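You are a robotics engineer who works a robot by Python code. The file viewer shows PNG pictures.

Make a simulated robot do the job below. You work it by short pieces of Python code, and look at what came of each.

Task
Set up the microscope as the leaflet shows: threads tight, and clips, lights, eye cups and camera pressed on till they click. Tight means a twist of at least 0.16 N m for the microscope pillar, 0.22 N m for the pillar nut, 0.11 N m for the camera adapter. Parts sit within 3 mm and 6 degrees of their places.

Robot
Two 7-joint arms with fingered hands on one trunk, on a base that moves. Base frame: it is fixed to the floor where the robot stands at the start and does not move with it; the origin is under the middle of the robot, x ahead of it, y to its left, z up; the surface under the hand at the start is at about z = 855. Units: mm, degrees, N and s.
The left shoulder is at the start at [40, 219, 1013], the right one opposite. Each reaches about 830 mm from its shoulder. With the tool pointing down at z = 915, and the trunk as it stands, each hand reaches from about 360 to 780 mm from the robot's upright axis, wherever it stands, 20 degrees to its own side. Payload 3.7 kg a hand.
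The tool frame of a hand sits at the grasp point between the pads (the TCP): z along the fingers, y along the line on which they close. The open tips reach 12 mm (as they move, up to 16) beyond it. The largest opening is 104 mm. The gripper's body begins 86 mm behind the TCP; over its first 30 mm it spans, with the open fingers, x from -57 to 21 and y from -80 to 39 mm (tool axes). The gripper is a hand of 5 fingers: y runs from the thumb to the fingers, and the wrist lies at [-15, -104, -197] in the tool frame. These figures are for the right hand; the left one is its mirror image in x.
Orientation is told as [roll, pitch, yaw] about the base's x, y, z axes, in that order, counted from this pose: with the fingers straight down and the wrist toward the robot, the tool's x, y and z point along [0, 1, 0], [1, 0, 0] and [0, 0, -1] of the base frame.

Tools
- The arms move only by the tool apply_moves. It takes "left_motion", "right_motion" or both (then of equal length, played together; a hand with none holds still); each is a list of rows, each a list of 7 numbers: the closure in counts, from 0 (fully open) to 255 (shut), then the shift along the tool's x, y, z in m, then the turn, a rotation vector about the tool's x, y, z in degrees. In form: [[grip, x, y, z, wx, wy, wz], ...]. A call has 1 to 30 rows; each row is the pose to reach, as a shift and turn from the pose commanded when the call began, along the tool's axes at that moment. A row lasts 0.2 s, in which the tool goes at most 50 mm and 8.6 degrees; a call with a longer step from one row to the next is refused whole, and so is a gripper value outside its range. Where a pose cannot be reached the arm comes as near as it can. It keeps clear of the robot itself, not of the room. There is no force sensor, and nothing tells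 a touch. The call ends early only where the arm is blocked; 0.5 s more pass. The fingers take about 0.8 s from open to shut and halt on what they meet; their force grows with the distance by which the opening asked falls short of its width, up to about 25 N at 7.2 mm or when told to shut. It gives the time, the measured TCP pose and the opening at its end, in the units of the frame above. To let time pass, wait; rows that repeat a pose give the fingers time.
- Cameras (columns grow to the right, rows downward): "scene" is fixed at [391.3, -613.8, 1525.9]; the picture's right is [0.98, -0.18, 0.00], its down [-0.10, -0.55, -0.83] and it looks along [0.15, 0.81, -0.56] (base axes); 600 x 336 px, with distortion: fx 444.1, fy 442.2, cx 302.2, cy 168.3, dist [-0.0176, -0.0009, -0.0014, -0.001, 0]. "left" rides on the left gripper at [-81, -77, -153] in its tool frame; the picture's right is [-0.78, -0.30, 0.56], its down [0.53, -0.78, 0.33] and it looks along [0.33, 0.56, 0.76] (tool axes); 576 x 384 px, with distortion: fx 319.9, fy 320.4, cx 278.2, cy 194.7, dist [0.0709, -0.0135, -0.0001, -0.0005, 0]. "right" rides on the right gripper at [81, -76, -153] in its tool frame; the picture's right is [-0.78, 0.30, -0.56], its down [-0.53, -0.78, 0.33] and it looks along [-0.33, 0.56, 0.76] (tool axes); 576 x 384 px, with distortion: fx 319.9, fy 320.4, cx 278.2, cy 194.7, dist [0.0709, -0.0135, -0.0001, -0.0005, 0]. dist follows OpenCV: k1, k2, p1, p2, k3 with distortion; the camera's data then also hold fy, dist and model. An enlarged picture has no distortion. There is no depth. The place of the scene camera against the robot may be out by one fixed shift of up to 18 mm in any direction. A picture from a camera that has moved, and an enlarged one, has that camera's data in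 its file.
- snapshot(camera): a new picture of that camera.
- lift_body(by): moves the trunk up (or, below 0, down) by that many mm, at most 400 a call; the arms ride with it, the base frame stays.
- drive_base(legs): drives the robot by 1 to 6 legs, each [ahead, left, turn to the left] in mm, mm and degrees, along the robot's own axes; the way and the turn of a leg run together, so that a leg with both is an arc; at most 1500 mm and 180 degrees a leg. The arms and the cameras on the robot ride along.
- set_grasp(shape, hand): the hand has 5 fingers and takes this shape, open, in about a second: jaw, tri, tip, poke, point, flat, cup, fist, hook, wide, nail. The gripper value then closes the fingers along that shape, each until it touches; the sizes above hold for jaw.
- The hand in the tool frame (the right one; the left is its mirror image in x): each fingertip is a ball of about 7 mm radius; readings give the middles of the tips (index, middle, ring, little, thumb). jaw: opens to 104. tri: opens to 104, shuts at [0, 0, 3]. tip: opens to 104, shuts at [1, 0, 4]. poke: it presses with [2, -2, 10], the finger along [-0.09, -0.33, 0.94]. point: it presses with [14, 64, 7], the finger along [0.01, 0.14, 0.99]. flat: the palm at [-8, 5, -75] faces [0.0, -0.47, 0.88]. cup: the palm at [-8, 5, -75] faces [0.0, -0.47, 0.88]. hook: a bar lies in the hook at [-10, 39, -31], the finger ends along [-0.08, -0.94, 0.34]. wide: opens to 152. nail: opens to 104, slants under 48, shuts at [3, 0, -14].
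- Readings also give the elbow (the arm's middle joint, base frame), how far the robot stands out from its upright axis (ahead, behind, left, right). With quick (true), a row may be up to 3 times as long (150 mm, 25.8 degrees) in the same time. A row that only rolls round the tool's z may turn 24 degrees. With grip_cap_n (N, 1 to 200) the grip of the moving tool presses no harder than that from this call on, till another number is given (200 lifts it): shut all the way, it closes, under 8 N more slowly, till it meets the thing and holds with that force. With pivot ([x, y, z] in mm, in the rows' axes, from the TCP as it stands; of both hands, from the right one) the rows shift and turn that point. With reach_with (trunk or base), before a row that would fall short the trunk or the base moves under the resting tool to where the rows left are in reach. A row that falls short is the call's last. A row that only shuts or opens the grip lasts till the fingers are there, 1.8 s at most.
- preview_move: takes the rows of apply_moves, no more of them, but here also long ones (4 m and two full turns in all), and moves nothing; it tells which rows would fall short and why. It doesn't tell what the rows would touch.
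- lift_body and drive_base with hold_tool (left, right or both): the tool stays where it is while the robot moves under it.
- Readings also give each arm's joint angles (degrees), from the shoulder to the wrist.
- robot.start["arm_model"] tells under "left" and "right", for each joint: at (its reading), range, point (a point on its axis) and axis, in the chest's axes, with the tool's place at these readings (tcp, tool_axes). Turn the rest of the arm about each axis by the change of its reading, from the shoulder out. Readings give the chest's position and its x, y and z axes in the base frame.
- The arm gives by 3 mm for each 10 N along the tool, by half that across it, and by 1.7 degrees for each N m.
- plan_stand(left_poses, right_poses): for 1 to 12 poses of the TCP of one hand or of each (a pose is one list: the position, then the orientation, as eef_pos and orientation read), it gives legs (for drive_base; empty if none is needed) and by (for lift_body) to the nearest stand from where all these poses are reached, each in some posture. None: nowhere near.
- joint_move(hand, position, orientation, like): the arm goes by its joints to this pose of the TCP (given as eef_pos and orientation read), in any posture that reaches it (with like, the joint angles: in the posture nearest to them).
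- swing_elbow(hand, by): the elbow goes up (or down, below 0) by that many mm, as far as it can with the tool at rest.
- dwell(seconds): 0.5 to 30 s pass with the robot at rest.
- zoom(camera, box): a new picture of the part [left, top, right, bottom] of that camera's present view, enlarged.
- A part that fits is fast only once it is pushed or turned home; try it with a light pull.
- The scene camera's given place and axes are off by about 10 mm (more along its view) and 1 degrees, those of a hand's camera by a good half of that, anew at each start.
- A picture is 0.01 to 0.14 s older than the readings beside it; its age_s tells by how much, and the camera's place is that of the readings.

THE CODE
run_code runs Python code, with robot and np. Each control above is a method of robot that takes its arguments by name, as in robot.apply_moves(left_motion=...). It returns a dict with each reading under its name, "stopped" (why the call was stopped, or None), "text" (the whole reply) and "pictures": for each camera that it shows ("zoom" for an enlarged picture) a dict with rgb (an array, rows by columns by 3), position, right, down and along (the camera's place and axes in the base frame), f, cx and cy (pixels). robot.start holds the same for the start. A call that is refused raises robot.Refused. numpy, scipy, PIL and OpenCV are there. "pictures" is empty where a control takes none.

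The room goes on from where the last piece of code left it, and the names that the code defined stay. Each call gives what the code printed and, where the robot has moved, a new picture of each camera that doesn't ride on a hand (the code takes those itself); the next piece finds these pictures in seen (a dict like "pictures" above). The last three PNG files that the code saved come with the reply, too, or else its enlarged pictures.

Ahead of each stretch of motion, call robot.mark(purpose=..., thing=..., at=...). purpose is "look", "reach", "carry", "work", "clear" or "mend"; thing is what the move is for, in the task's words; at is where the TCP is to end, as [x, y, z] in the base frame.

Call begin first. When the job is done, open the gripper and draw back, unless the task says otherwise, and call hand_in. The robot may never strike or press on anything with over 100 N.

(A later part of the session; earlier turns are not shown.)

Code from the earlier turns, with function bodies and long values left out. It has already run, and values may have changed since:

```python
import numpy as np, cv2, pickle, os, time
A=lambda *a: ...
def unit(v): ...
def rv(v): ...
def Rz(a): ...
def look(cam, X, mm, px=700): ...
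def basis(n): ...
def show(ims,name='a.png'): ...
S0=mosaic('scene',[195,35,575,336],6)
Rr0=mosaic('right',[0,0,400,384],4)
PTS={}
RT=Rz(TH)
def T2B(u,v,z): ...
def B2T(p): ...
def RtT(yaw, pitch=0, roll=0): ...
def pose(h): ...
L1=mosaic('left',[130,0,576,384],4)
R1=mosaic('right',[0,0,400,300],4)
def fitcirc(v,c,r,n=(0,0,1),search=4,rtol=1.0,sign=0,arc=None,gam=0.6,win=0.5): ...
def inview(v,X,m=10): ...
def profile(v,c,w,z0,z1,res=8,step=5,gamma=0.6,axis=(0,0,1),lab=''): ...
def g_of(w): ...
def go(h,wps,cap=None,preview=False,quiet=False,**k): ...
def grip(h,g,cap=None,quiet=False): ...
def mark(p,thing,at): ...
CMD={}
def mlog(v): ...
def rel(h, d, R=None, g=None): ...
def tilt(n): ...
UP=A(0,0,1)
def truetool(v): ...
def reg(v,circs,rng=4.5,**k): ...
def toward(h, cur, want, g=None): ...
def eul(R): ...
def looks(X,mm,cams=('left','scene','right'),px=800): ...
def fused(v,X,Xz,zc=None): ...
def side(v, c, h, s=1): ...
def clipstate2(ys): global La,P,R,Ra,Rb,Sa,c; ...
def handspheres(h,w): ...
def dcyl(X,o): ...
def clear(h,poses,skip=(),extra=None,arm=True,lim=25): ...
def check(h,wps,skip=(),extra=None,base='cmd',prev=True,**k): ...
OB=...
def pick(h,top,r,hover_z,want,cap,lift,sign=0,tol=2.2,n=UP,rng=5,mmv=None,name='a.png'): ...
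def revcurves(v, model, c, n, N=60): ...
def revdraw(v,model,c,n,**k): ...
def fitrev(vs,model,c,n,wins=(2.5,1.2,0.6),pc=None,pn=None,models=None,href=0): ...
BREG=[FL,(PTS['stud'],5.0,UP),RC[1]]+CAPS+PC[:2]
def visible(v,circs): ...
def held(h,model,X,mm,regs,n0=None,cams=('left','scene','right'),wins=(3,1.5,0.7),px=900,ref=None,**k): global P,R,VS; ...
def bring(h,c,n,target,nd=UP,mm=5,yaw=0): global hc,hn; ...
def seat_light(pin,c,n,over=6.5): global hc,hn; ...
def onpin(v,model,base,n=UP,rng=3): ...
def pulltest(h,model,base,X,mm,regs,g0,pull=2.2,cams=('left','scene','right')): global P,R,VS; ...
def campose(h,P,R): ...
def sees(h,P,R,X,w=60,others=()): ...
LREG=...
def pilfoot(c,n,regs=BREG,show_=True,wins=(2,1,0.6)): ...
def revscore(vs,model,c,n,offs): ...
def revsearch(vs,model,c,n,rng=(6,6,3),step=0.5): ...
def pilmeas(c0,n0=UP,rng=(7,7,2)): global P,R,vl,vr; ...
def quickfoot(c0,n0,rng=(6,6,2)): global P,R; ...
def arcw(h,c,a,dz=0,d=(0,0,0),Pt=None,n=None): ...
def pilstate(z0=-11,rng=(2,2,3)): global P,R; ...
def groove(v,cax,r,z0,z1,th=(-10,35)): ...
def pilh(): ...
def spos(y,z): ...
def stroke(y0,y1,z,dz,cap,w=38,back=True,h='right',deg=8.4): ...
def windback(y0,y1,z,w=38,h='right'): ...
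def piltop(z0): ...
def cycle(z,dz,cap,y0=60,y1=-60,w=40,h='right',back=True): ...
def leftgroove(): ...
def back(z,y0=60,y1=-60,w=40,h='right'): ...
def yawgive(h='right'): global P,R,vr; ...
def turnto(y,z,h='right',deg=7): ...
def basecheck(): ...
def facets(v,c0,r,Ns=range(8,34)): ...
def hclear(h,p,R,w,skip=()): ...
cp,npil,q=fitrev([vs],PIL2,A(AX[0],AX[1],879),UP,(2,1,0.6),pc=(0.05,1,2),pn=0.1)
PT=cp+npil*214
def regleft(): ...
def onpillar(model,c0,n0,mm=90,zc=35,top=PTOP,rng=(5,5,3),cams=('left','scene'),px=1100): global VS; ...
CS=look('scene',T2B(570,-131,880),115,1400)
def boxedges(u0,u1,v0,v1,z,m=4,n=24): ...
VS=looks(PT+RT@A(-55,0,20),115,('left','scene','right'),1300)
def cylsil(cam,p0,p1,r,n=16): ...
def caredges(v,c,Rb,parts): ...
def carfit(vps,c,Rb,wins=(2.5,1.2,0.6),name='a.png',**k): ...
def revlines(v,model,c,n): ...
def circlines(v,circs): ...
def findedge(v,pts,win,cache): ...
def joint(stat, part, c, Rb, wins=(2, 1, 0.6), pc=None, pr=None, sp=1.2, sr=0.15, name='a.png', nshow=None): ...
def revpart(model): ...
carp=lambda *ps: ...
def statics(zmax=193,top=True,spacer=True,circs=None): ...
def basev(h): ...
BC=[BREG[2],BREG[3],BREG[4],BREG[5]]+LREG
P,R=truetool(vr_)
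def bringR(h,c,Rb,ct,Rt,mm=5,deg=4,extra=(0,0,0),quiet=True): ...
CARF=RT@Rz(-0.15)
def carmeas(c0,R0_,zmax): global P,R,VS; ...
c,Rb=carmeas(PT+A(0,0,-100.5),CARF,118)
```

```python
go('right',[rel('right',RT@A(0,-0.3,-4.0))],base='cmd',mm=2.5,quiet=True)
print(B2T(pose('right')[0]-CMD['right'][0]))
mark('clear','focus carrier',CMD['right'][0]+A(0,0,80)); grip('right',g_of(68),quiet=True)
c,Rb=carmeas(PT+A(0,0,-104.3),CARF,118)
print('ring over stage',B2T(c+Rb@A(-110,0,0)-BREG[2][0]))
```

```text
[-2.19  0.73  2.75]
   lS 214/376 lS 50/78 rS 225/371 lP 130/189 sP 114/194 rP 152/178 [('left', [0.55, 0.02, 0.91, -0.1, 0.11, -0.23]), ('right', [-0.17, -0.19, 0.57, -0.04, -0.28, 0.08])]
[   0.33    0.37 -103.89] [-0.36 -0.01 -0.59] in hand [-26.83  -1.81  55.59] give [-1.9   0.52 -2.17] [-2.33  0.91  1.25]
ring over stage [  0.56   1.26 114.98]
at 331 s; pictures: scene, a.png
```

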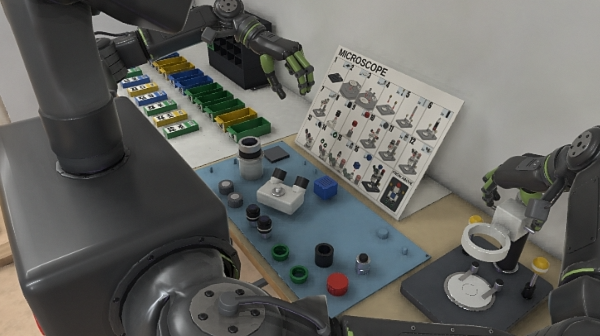

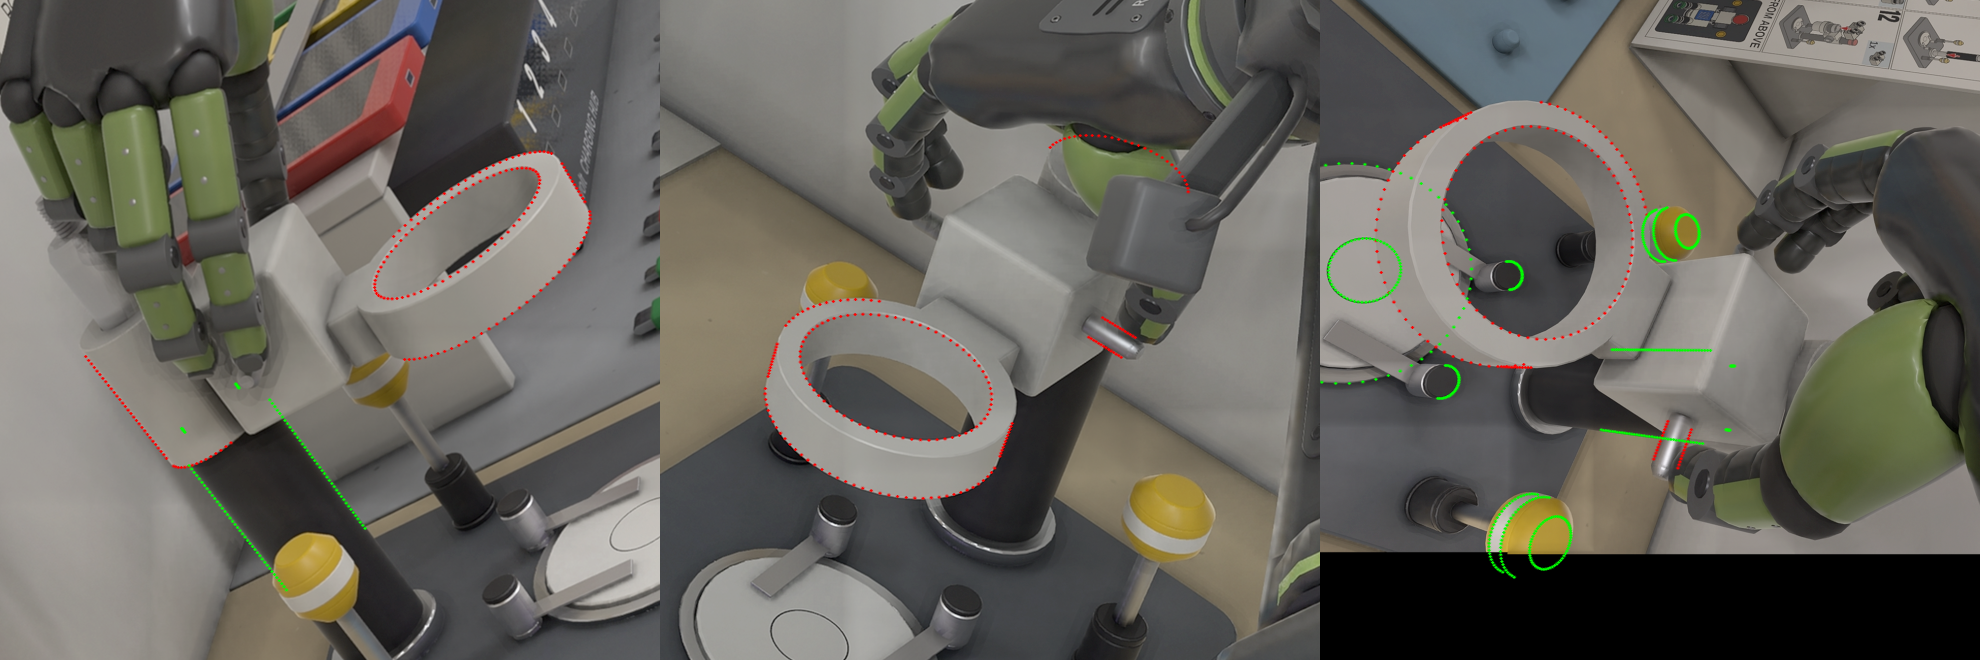

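```python
CARC,CARB=c.copy(),Rb.copy()
OB['carS']=(781.7,-442,23,988,1044); OB['carB']=(741,-441.5,25,988,1037); OB['carR']=(671.7,-441,38,988,1008)
OB['pinL']=(740,-406,8,1010,1019); OB['pinR']=(740,-477,8,1010,1019)
Pc,Rc=CMD['right']; hov=PTS['spS']+A(0,0,24)
wr=[(Pc+RT@A(-8,0,45),Rc),(T2B(640,-370,1070),RtT(72,0,-10),g_of(62)),(hov+A(0,0,50),RtT(48),g_of(56)),(hov,RtT(48))]
check('right',wr,blend=30); hclear('right',B2T(PTS['spS']-A(0,0,8)),RtT(48),56,skip=('spS',))
```

```text
clearance right 31 rows: [('carB', (6.5, 0, 0)), ('pinL', (8.0, 0, 4)), ('pinR', (9.5, 0, 0)), ('pillarS', (14.3, 0, 16)), ('pillar', (17.5, 0, 13)), ('spS', (17.5, 30, 0)), ('carS', (23.5, 0, 8))]
  12 every row is in reach
 clearance right 1 rows: [('table', (12.4, 0, 0)), ('nut', (14.9, 0, 0)), ('cup2', (20.8, 0, 0)), ('adap', (38.1, 0, 16))]
at 331 s; pictures: scene
```

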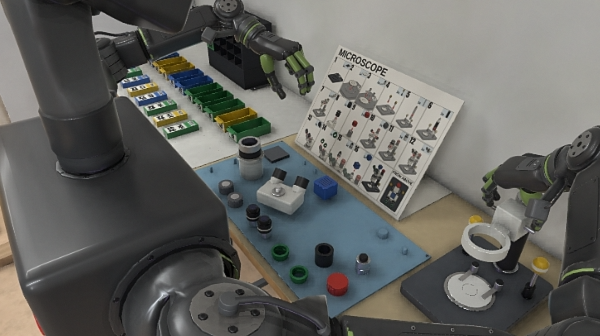

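```python
mark('reach','short spacer',PTS['spS']-A(0,0,8))
go('right',wr,base='cmd',blend=30)
ih=pick('right',PTS['spS'],12.85,24,A(-0.3,0.3,-8),10,0,tol=2.2,rng=7,mmv=40)
print(ih)
```

```text
right T [ 504.96 -212.48  913.2 ] [-0.2   0.   48.05] w 56.1 q [ 65.  21. -82. 116.  42. -72.  46.] elb [ 438. -594. 1072.] t 334.2
   off from aim (table axes) [-1.7  -0.08  1.79] [-0.13 -0.15  0.05]
hover [-2.13  2.82 25.49] [26.68 25.79 24.  ] (np.float64(12.999256575972463), 0.7222222222222222)
at [-1.79  0.29 -9.05] [-9.55 -9.61 -8.  ] (np.float64(12.907971169414566), 0.7333333333333333)
right T [ 507.11 -211.16  877.8 ] [-0.2   0.   48.05] w 31.3 q [ 61.  21. -84. 113.  37. -69.  45.] elb [ 427. -593. 1058.] t 337.1
   tips [[9.2, 20.6, 4.0], [-9.5, 21.5, 4.7], [-24.9, -6.6, -55.4], [-36.3, -8.5, -61.9], [0.6, -26.4, 3.2]]
[-1.79  0.29 -9.05]
at 337 s; pictures: scene, a.png
```

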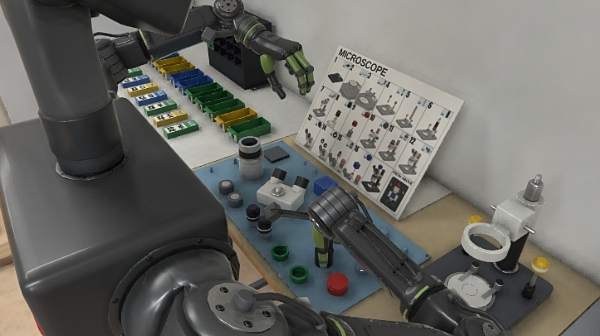

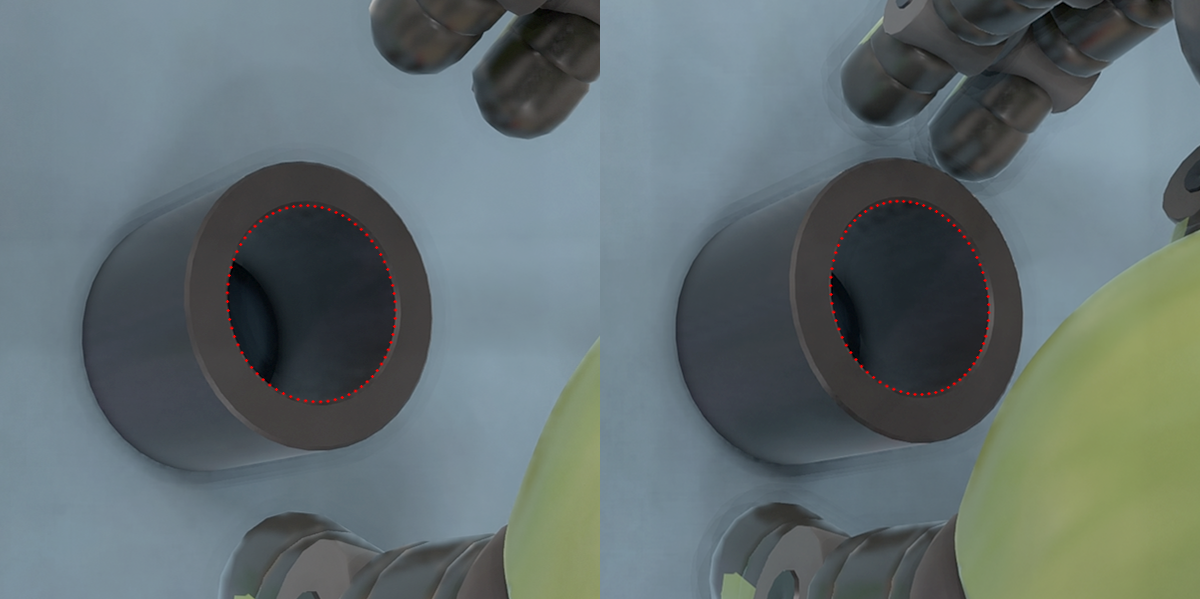

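```python
OB.pop('spS'); hc=A(-1.5,0,24); hn=A(0,0,-1.)
Rd=RtT(50); tgt=PT+A(0,0,7)-Rd@hc+RT@A(2,0,0)
Pc,Rc=CMD['right']
wr=[(Pc+A(0,0,45),Rc),(T2B(620,-310,1090),Rd),(tgt+RT@A(-25,20,16),Rd),(tgt,Rd)]
check('right',wr,extra=np.array([[-1.5,0,8,22.]]),blend=25)
mark('carry','short spacer',T2B(781.7,-442,1068))
go('right',wr,base='cmd',mm=36,blend=25)
SPS=[('c',0.3,18.7,'near',1),('l',2,30,18.8,1),('c',33,18.6,'far'),('c',32.7,12.85,'all')]
def revmeas(model,c0,n0,ref,stat,h='right',cams=('left','scene','right'),mm=60,X=None,base=True,wins=(3,2,1.2,0.7),models=None,rng=(5,5,3),pr=(20,20,0.01),basec=None):
    global P,R,VS
    VS=looks(c0+A(0,0,10) if X is None else X,mm,cams,900); S=[]
    for v in VS:
        if v.cam!='scene':
            if base:
                b=basev(v.cam); cc=[x for x in (basec or {}).get(v.cam,BC) if inview(b,x[0],40)]
                if cc: reg(b,cc,verbose=False); S.append((b,(lambda cc:lambda v:circlines(v,cc))(cc)))
            if stat: S.append((v,stat))
    c=revsearch(VS,model,c0,n0,rng) if rng else c0; a,b=basis(n0)
    c,Rb=joint(S,[(v,revpart((models or {}).get(v.cam,model))) for v in VS],c,np.array([a,b,unit(n0)]).T,wins=wins,pr=pr); n=Rb[:,2]
    own=[v for v in VS if v.cam==h]; P,R=truetool(own[0]) if own else pose(h)
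    print('part',B2T(c-ref),tilt(n),'in hand',R.T@(c-P),'give',B2T(P-CMD[h][0]),B2T(pose(h)[0]-CMD[h][0])); return c,n
def topstat(zmax=193,stud=True):
    M=[('l',168,zmax,12.5),('l',115,160,23)]+([('l',203,211,5)] if stud else [])
    return lambda v: revlines(v,M,cp,npil)
c,n=revmeas(SPS,PT+A(0,0,7),UP,PT,topstat())
```

```text
clearance right 34 rows: [('pillarS', (0.5, 33, 'held')), ('table', (2.1, 0, 'held')), ('pillar', (14.5, 33, 'held'))]
  13 every row is in reach
right T [ 782.52 -441.97 1124.6 ] [ 0.    0.   50.15] w 31.5 q [ 92.  23. -60.  46.  87. -80. -29.] elb [ 458. -608. 1218.] t 340.6
   off from aim (table axes) [ 0.01 -1.16  1.11] [0.   0.   0.15]
   lS 159/368 lS 51/64 rS 182/318 rS 122/130 lP 90/142 sP 82/120 rP 119/164 [('left', [1.4, 0.42, -0.0, -0.03, -0.02, -0.08]), ('right', [-0.33, -0.28, 1.27, -0.09, -0.14, -0.09])]
part [ 1.09 -0.64  9.13] [-0.34  0.49] in hand [-1.71 -0.95 22.2 ] give [-0.39  0.25  0.33] [ 0.01 -1.16  1.11]
at 341 s; pictures: scene, a.png
```

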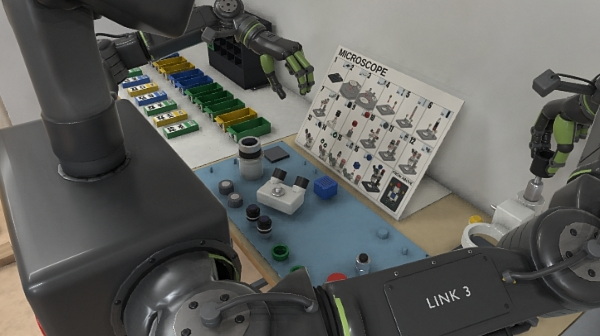

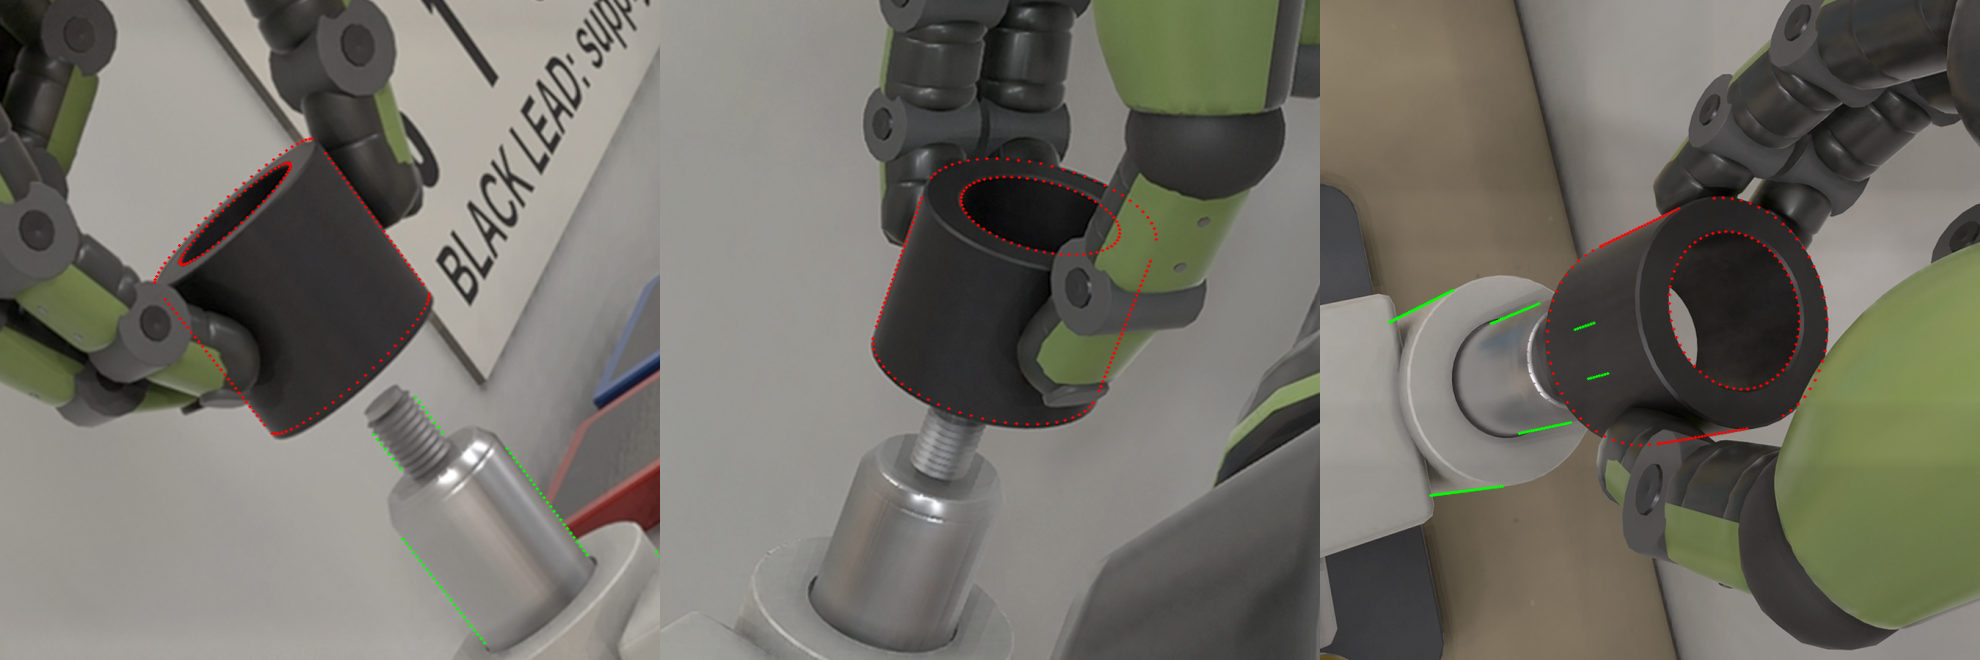

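```python
SPS=[('c',0.3,18.7,'near',1),('l',2,30,18.8,1),('c',33.7,18.6,'far'),('c',33.4,12.85,'all')]
bring('right',c-A(0,0,0.7),n,PT+RT@A(0.5,0,-11),mm=7)
c,n=revmeas(SPS,PT+A(0,0,-11),UP,PT,topstat(190,False))
```

```text
lS 179/356 lS 39/51 rS 174/305 rS 89/97 lP 108/155 sP 106/136 rP 129/163 [('left', [1.59, 0.24, 0.52, 0.01, -0.04, -0.07]), ('right', [0.46, -0.7, 1.84, -0.01, -0.07, 0.01])]
part [ -0.14   0.84 -10.62] [-0.04 -0.05] in hand [-1.7  -0.93 23.04] give [-1.12  1.08  0.85] [-0.95 -0.4   2.13]
at 342 s; pictures: scene, a.png
```

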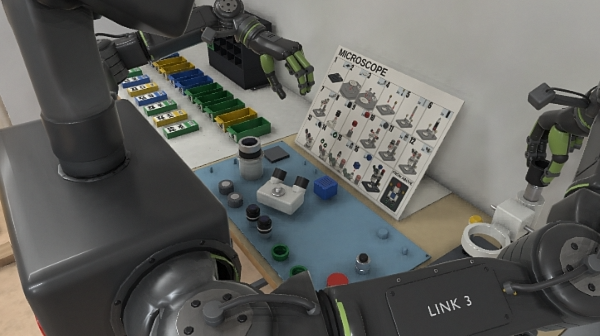

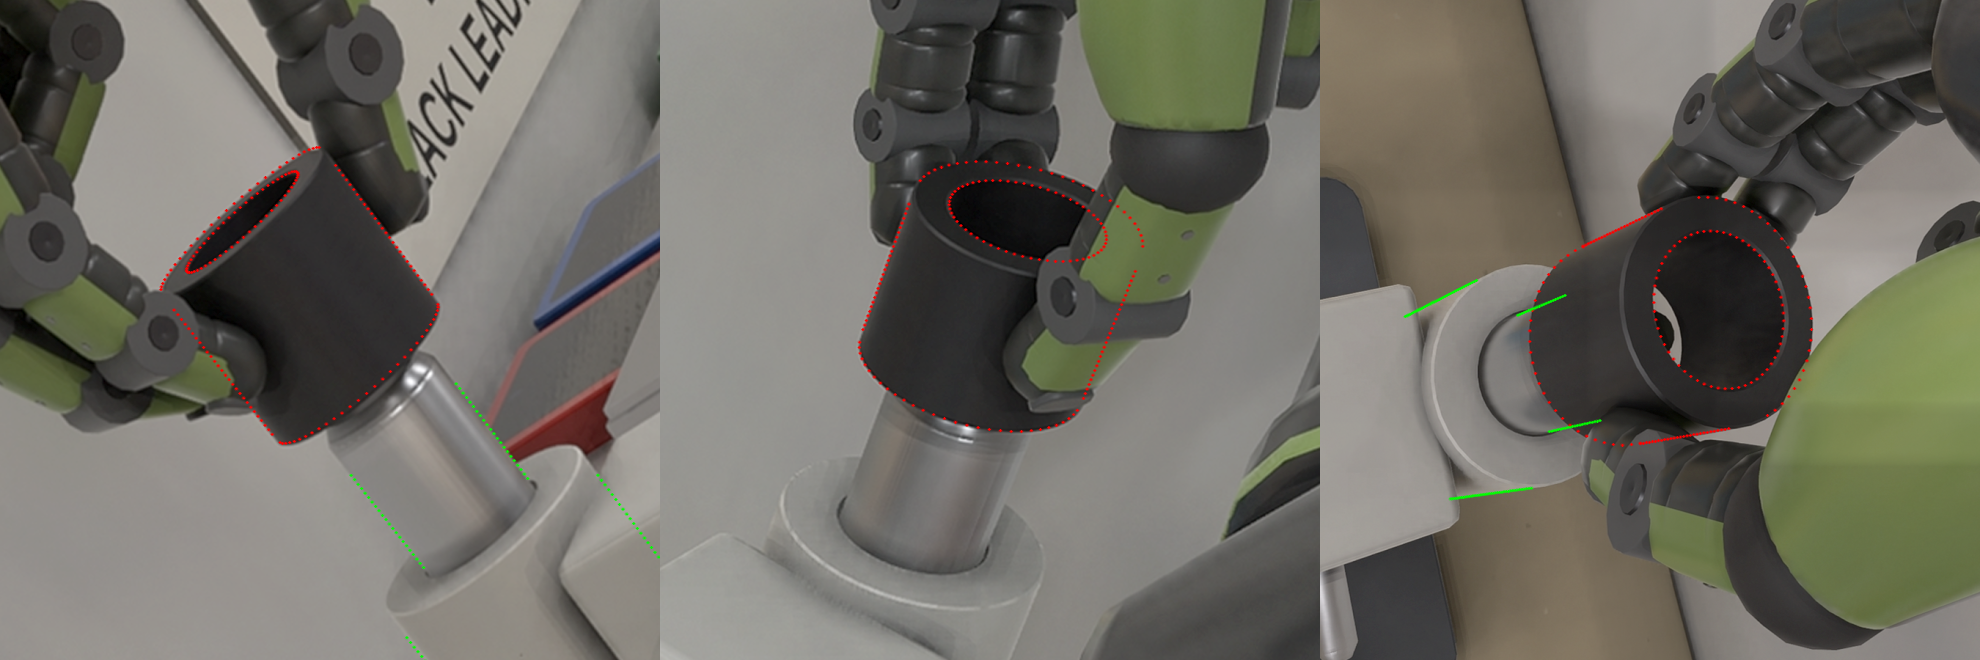

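```python
z0=pose('right')[0][2]
go('right',[rel('right',RT@A(0.2,-0.7,-2)),rel('right',RT@A(0.2,-0.7,-14))],base='cmd',mm=3,blend=0,quiet=True)
dz=pose('right')[0][2]-z0; print(dz)
if dz<-11:
    go('right',[rel('right',(0,0,-25.0))],base='cmd',mm=7,quiet=True)
    c,n=revmeas(SPS,PT+A(0,0,-48.9),UP,PT,lambda v:revlines(v,[('l',115,160,23),('l',203,211,5)],cp,npil),rng=(1,1,3))
```

```text
-16.200000000000045
   lS 164/347 lS 48/66 rS 187/288 rS 62/72 lP 93/162 sP 94/131 rP 101/147 [('left', [0.32, 0.63, 1.39, -0.05, -0.14, -0.19]), ('right', [0.97, -0.56, 0.56, -0.06, -0.1, -0.02])]
part [ -0.58   0.18 -47.16] [-0.04 -0.1 ] in hand [-1.96 -1.1  22.28] give [-1.92  1.37  2.56] [-1.16  0.53  4.63]
at 345 s; pictures: scene, a.png
```

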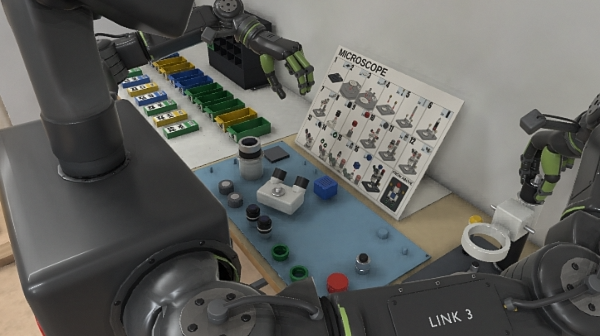

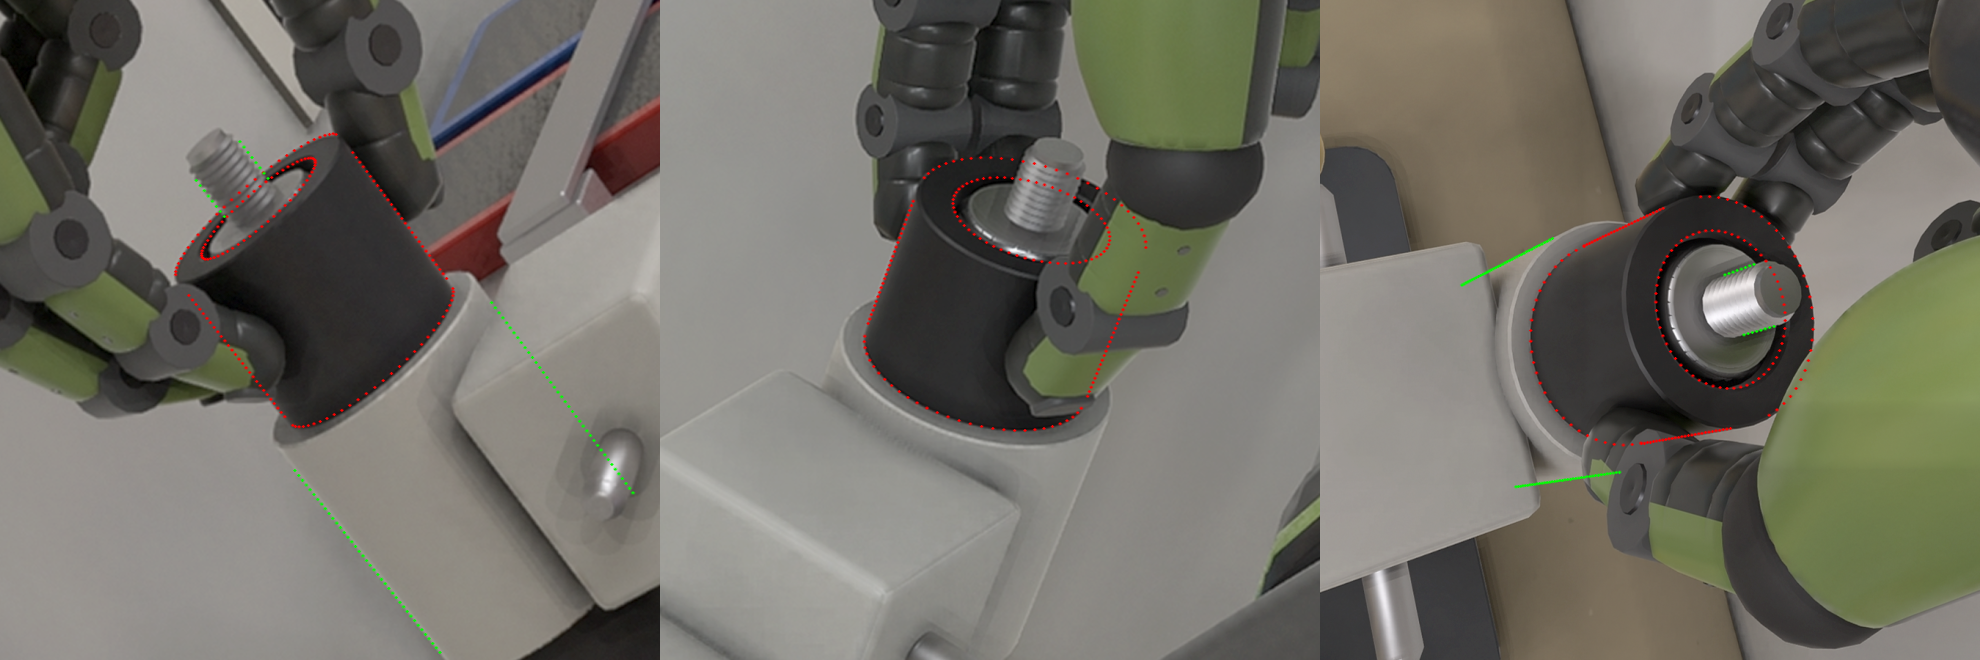

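```python
mark('clear','short spacer',CMD['right'][0]+A(0,0,50)); grip('right',g_of(56),quiet=True)
OB['spS']=(781.7,-442,18.8,1044,1079)
Pc,Rc=CMD['right']; hov=PTS['nut']+A(0,0,24)
wr=[(A(Pc[0],Pc[1],1120),Rc),(T2B(690,-395,1120),RtT(53),g_of(58)),(hov+A(0,0,50),RtT(58),g_of(58)),(hov,RtT(58))]
check('right',wr,blend=22); hclear('right',B2T(PTS['nut']-A(0,0,5.5)),RtT(58),58,skip=('nut',))
show([profile(v,PTS['nut'],28,835,900,res=10) for v in (CS if False else S0,L1,Rr0) if inview(v,PTS['nut'])]+[profile(R1,PTS['nut'],28,835,900,res=10)]*int(inview(R1,PTS['nut'])),'b.png')
```

```text
clearance right 34 rows: [('spS', (7.1, 0, 0)), ('pillar', (13.4, 0, 0)), ('nut', (17.5, 33, 0)), ('carS', (18.8, 0, 0)), ('pillarS', (20.9, 1, 0)), ('carB', (24.0, 0, 0))]
  13 every row is in reach
 clearance right 1 rows: [('table', (2.7, 0, 0)), ('adap', (20.1, 0, 14)), ('cup2', (37.4, 0, 4))]
at 347 s; pictures: scene, b.png
```

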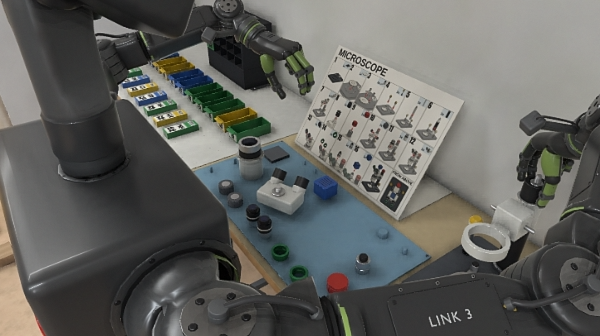

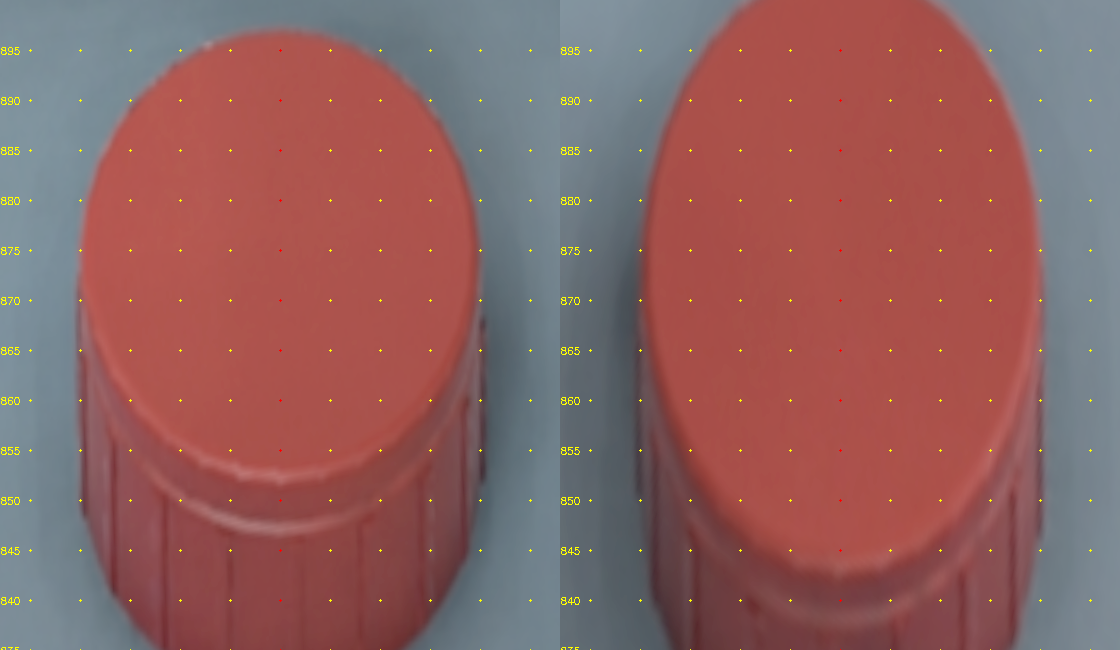

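```python
mark('reach','pillar nut',PTS['nut']-A(0,0,5))
go('right',wr,base='cmd',blend=22)
ih=pick('right',PTS['nut'],19.7,24,A(-0.3,0.3,-4.6),12,0,tol=2.2,rng=7,mmv=42)
print(ih)
```

```text
right T [ 481.49 -280.52  900.2 ] [-0.1   0.   57.85] w 57.5 q [ 59.  35. -78. 124.  47. -66.  30.] elb [ 396. -664. 1065.] t 349.5
   off from aim (table axes) [-3.37  2.57  1.  ] [-0.05 -0.08 -0.15]
hover [-4.89 -0.12 24.82] [25.45 25.01 24.  ] (np.float64(20.017020903960123), 0.6000000000000001)
at [ 1.6   1.93 -3.88] [-3.14 -3.9  -4.6 ] (np.float64(20.11286990652938), 0.6555555555555556)
NOT CENTRED
None
at 351 s; pictures: scene, a.png
```

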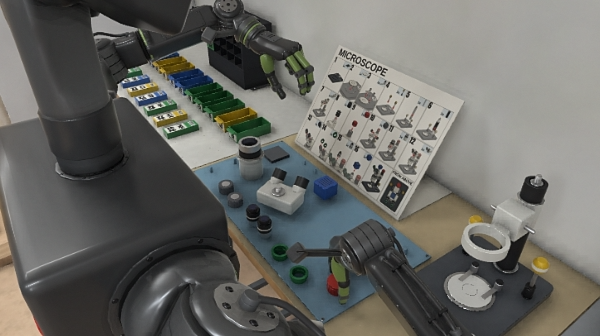

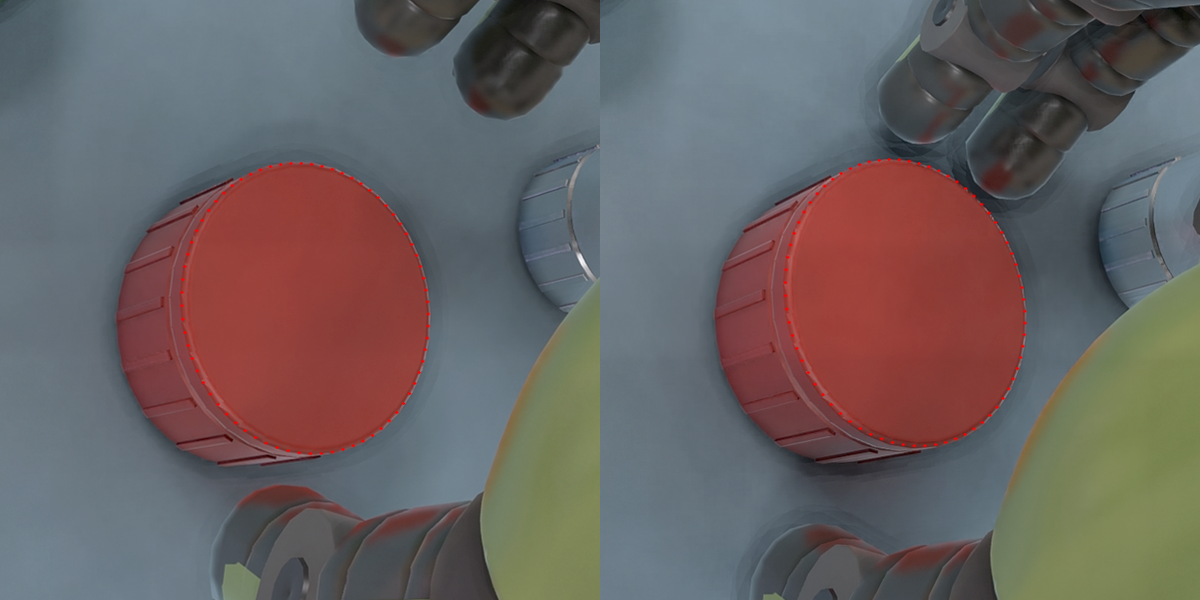

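```python
go('right',[toward('right',A(1.6,1.93,-3.9),A(-0.3,0.3,-4.8))],base='cmd',mm=3,quiet=True)
grip('right',255,cap=12)
v=look('right',PTS['nut'],42,600); mlog(v); f=fitcirc(v,PTS['nut'],20,search=6,rtol=0.2); ih,zs=fused(v,f[0],PTS['nut'],-4.8); print(ih,zs)
OB.pop('nut'); hc=ih+A(0,0,21); hn=A(0,0,-1.)
Rd=RtT(58); tgt=PT+A(0,0,5)-Rd@hc+RT@A(1.5,0,0)
Pc,Rc=CMD['right']
wr=[(Pc+A(0,0,45),Rc),(T2B(610,-345,1085),Rd),(tgt+RT@A(-28,15,18),Rd),(tgt,Rd)]
check('right',wr,extra=np.array([[hc[0],hc[1],0,21.]]),blend=25)
```

```text
right T [ 486.07 -282.53  870.5 ] [-0.1  -0.1  57.85] w 34.6 q [ 55.  35. -80. 122.  44. -62.  28.] elb [ 386. -666. 1051.] t 352.7
   tips [[9.0, 24.2, 4.2], [-8.3, 23.4, 3.1], [-24.3, -6.7, -55.2], [-35.3, -7.8, -62.2], [0.2, -25.5, 3.5]]
[-0.89 -0.71 -4.6 ] [-4.3 -4.7 -4.8]
 clearance right 33 rows: [('pillarS', (-0.1, 32, 'held')), ('table', (2.0, 0, 'held')), ('pillar', (13.9, 32, 'held')), ('spS', (13.9, 32, 'held')), ('adap', (20.9, 0, 9))]
  13 every row is in reach
at 353 s; pictures: scene, 2929_zoom.png, 2930_zoom.png, 2931_zoom.png
```

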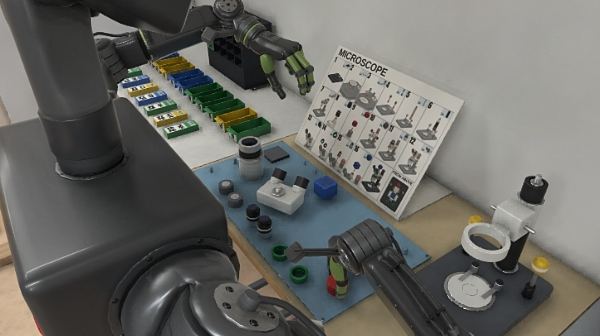

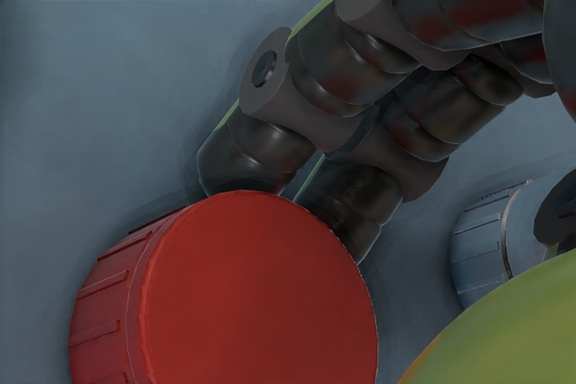

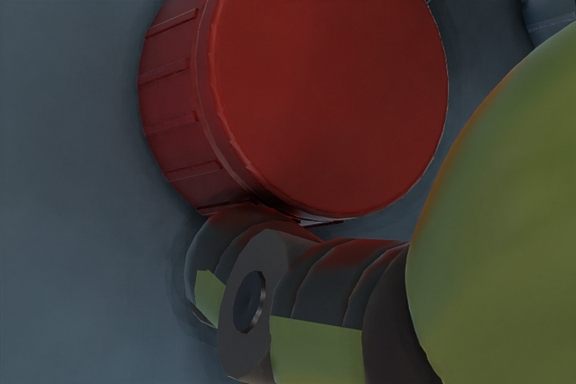

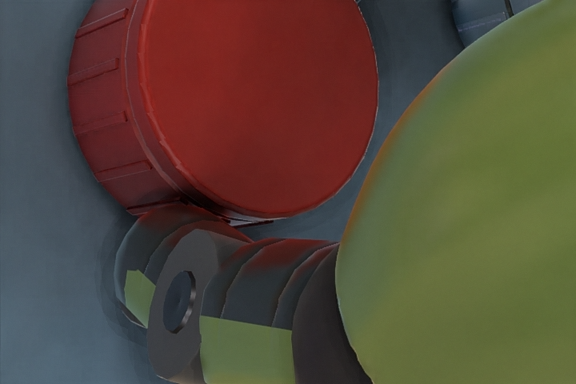

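```python
mark('carry','pillar nut',T2B(781.7,-442,1100))
go('right',wr,base='cmd',mm=36,blend=25)
NUT=[('c',0.4,19.9,'near'),('l',17,20,20),('c',20.7,19.9,'far'),('c',16,20,'near')]
nutstat=lambda v:revlines(v,[('l',170,196,18.8),('c',200.3,18.7,'far'),('l',115,160,23)]+([('l',203,211,5)] if v.cam=='left' else []),cp,npil)
c,n=revmeas(NUT[:3],PT+A(0,0,5),UP,PT,nutstat,mm=50,X=PT+A(0,0,3))
```

```text
right T [ 781.77 -439.31 1113.4 ] [ 0.   -0.1  57.85] w 34.4 q [ 91.  20. -59.  40.  90. -82. -40.] elb [ 465. -594. 1220.] t 356.2
   off from aim (table axes) [-1.01  1.39 -0.49] [ 0.08 -0.05 -0.15]
   lS 172/340 lS 83/97 rS 179/297 rS 93/132 lP 42/64 sP 36/55 rP 37/69 [('left', [0.72, 0.71, 1.53, -0.07, -0.15, -0.22]), ('right', [0.05, -0.87, 0.43, 0.13, -0.1, 0.05])]
part [2.3  4.1  5.41] [-2.66  2.51] in hand [-1.94  0.81 15.26] give [-0.85  3.37 -0.73] [-1.01  1.39 -0.49]
at 356 s; pictures: scene, a.png
```

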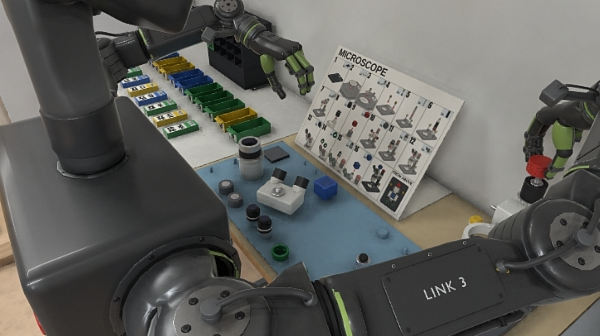

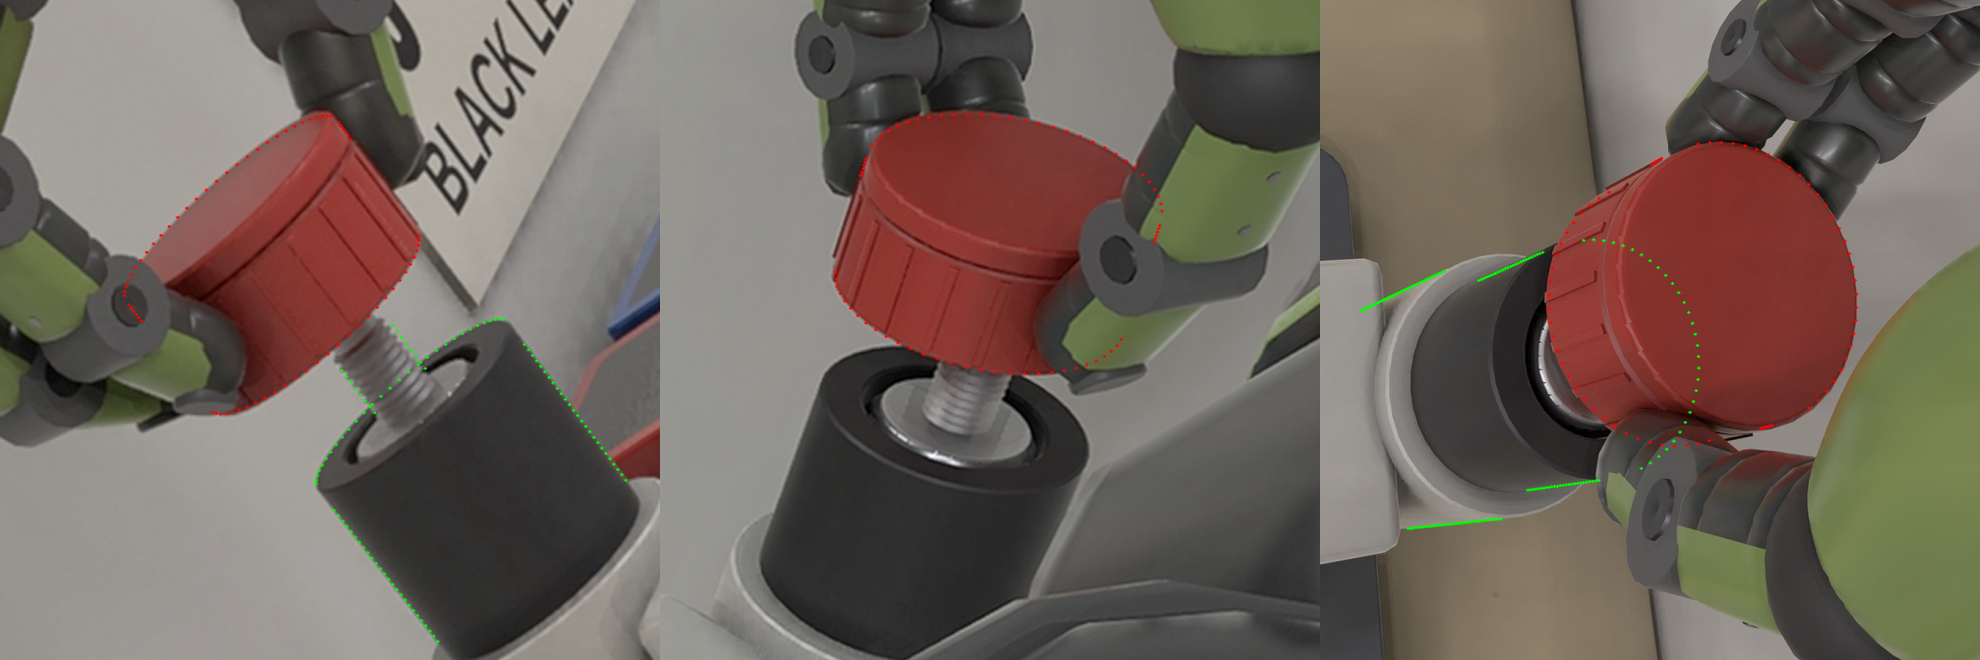

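```python
bring('right',c,n,PT+RT@A(0.2,0.5,1.8),mm=3)
def nutstat(v): return revlines(v,[('l',115,160,23)]+([('l',202,208,5),('c',200,10.7,'near')] if v.cam=='left' else [('l',170,196,18.8)]),cp,npil)
c,n=revmeas(NUT[:3],PT+A(0,0,1.8),UP,PT,nutstat,mm=50,X=PT+A(0,0,3),wins=(2,1.2,0.7,0.5))
```

```text
lS 210/359 lS 13/15 rS 217/304 rS 83/115 lP 47/57 sP 34/55 rP 33/50 [('left', [0.73, 0.82, 1.7, -0.07, -0.11, -0.37]), ('right', [0.33, -0.55, 0.12, -0.09, -0.18, 0.02])]
part [0.72 0.14 0.87] [0.34 0.65] in hand [-2.56  1.15 15.95] give [-1.02  3.05 -0.93] [0.01 3.19 0.15]
at 357 s; pictures: scene, a.png
```

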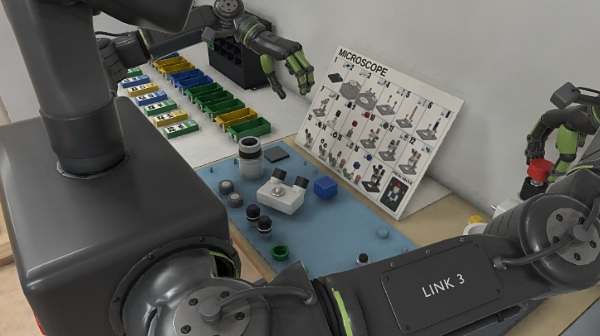

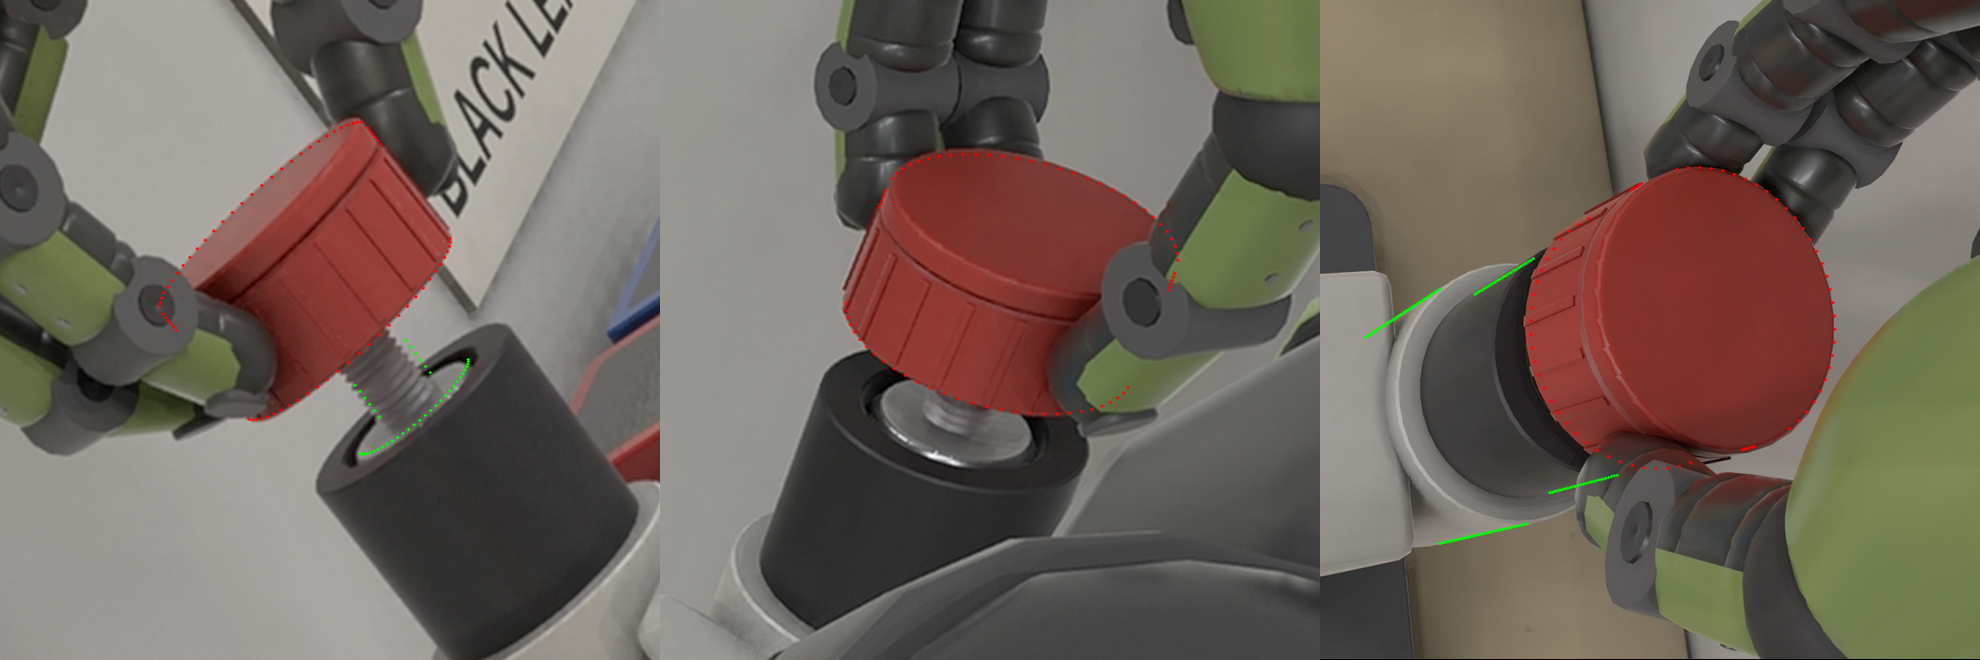

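```python
go('right',[rel('right',RT@A(-0.3,-0.1,-0.5)),rel('right',RT@A(-0.3,-0.1,-5.0))],base='cmd',mm=1.2,blend=0,quiet=True)
def nutstat(v): return revlines(v,[('l',115,160,23),('l',170,196,18.8)],cp,npil)
c,n=revmeas(NUT[:3],PT+A(0,0,-3),UP,PT,nutstat,mm=50,X=PT+A(0,0,0),wins=(2,1.2,0.7,0.5),rng=(2,2,4))
```

```text
lS 198/320 lS 48/52 rS 215/303 rS 80/115 lP 53/62 sP 35/52 rP 40/65 [('left', [0.81, 0.5, 1.57, -0.05, -0.14, -0.23]), ('right', [-0.1, 0.07, 0.71, -0.02, -0.1, -0.05])]
part [-0.38 -1.98  1.12] [-0.72  0.03] in hand [-2.55  0.56 14.85] give [-1.61  1.52  3.22] [-1.05  1.05  3.75]
at 358 s; pictures: scene, a.png
```

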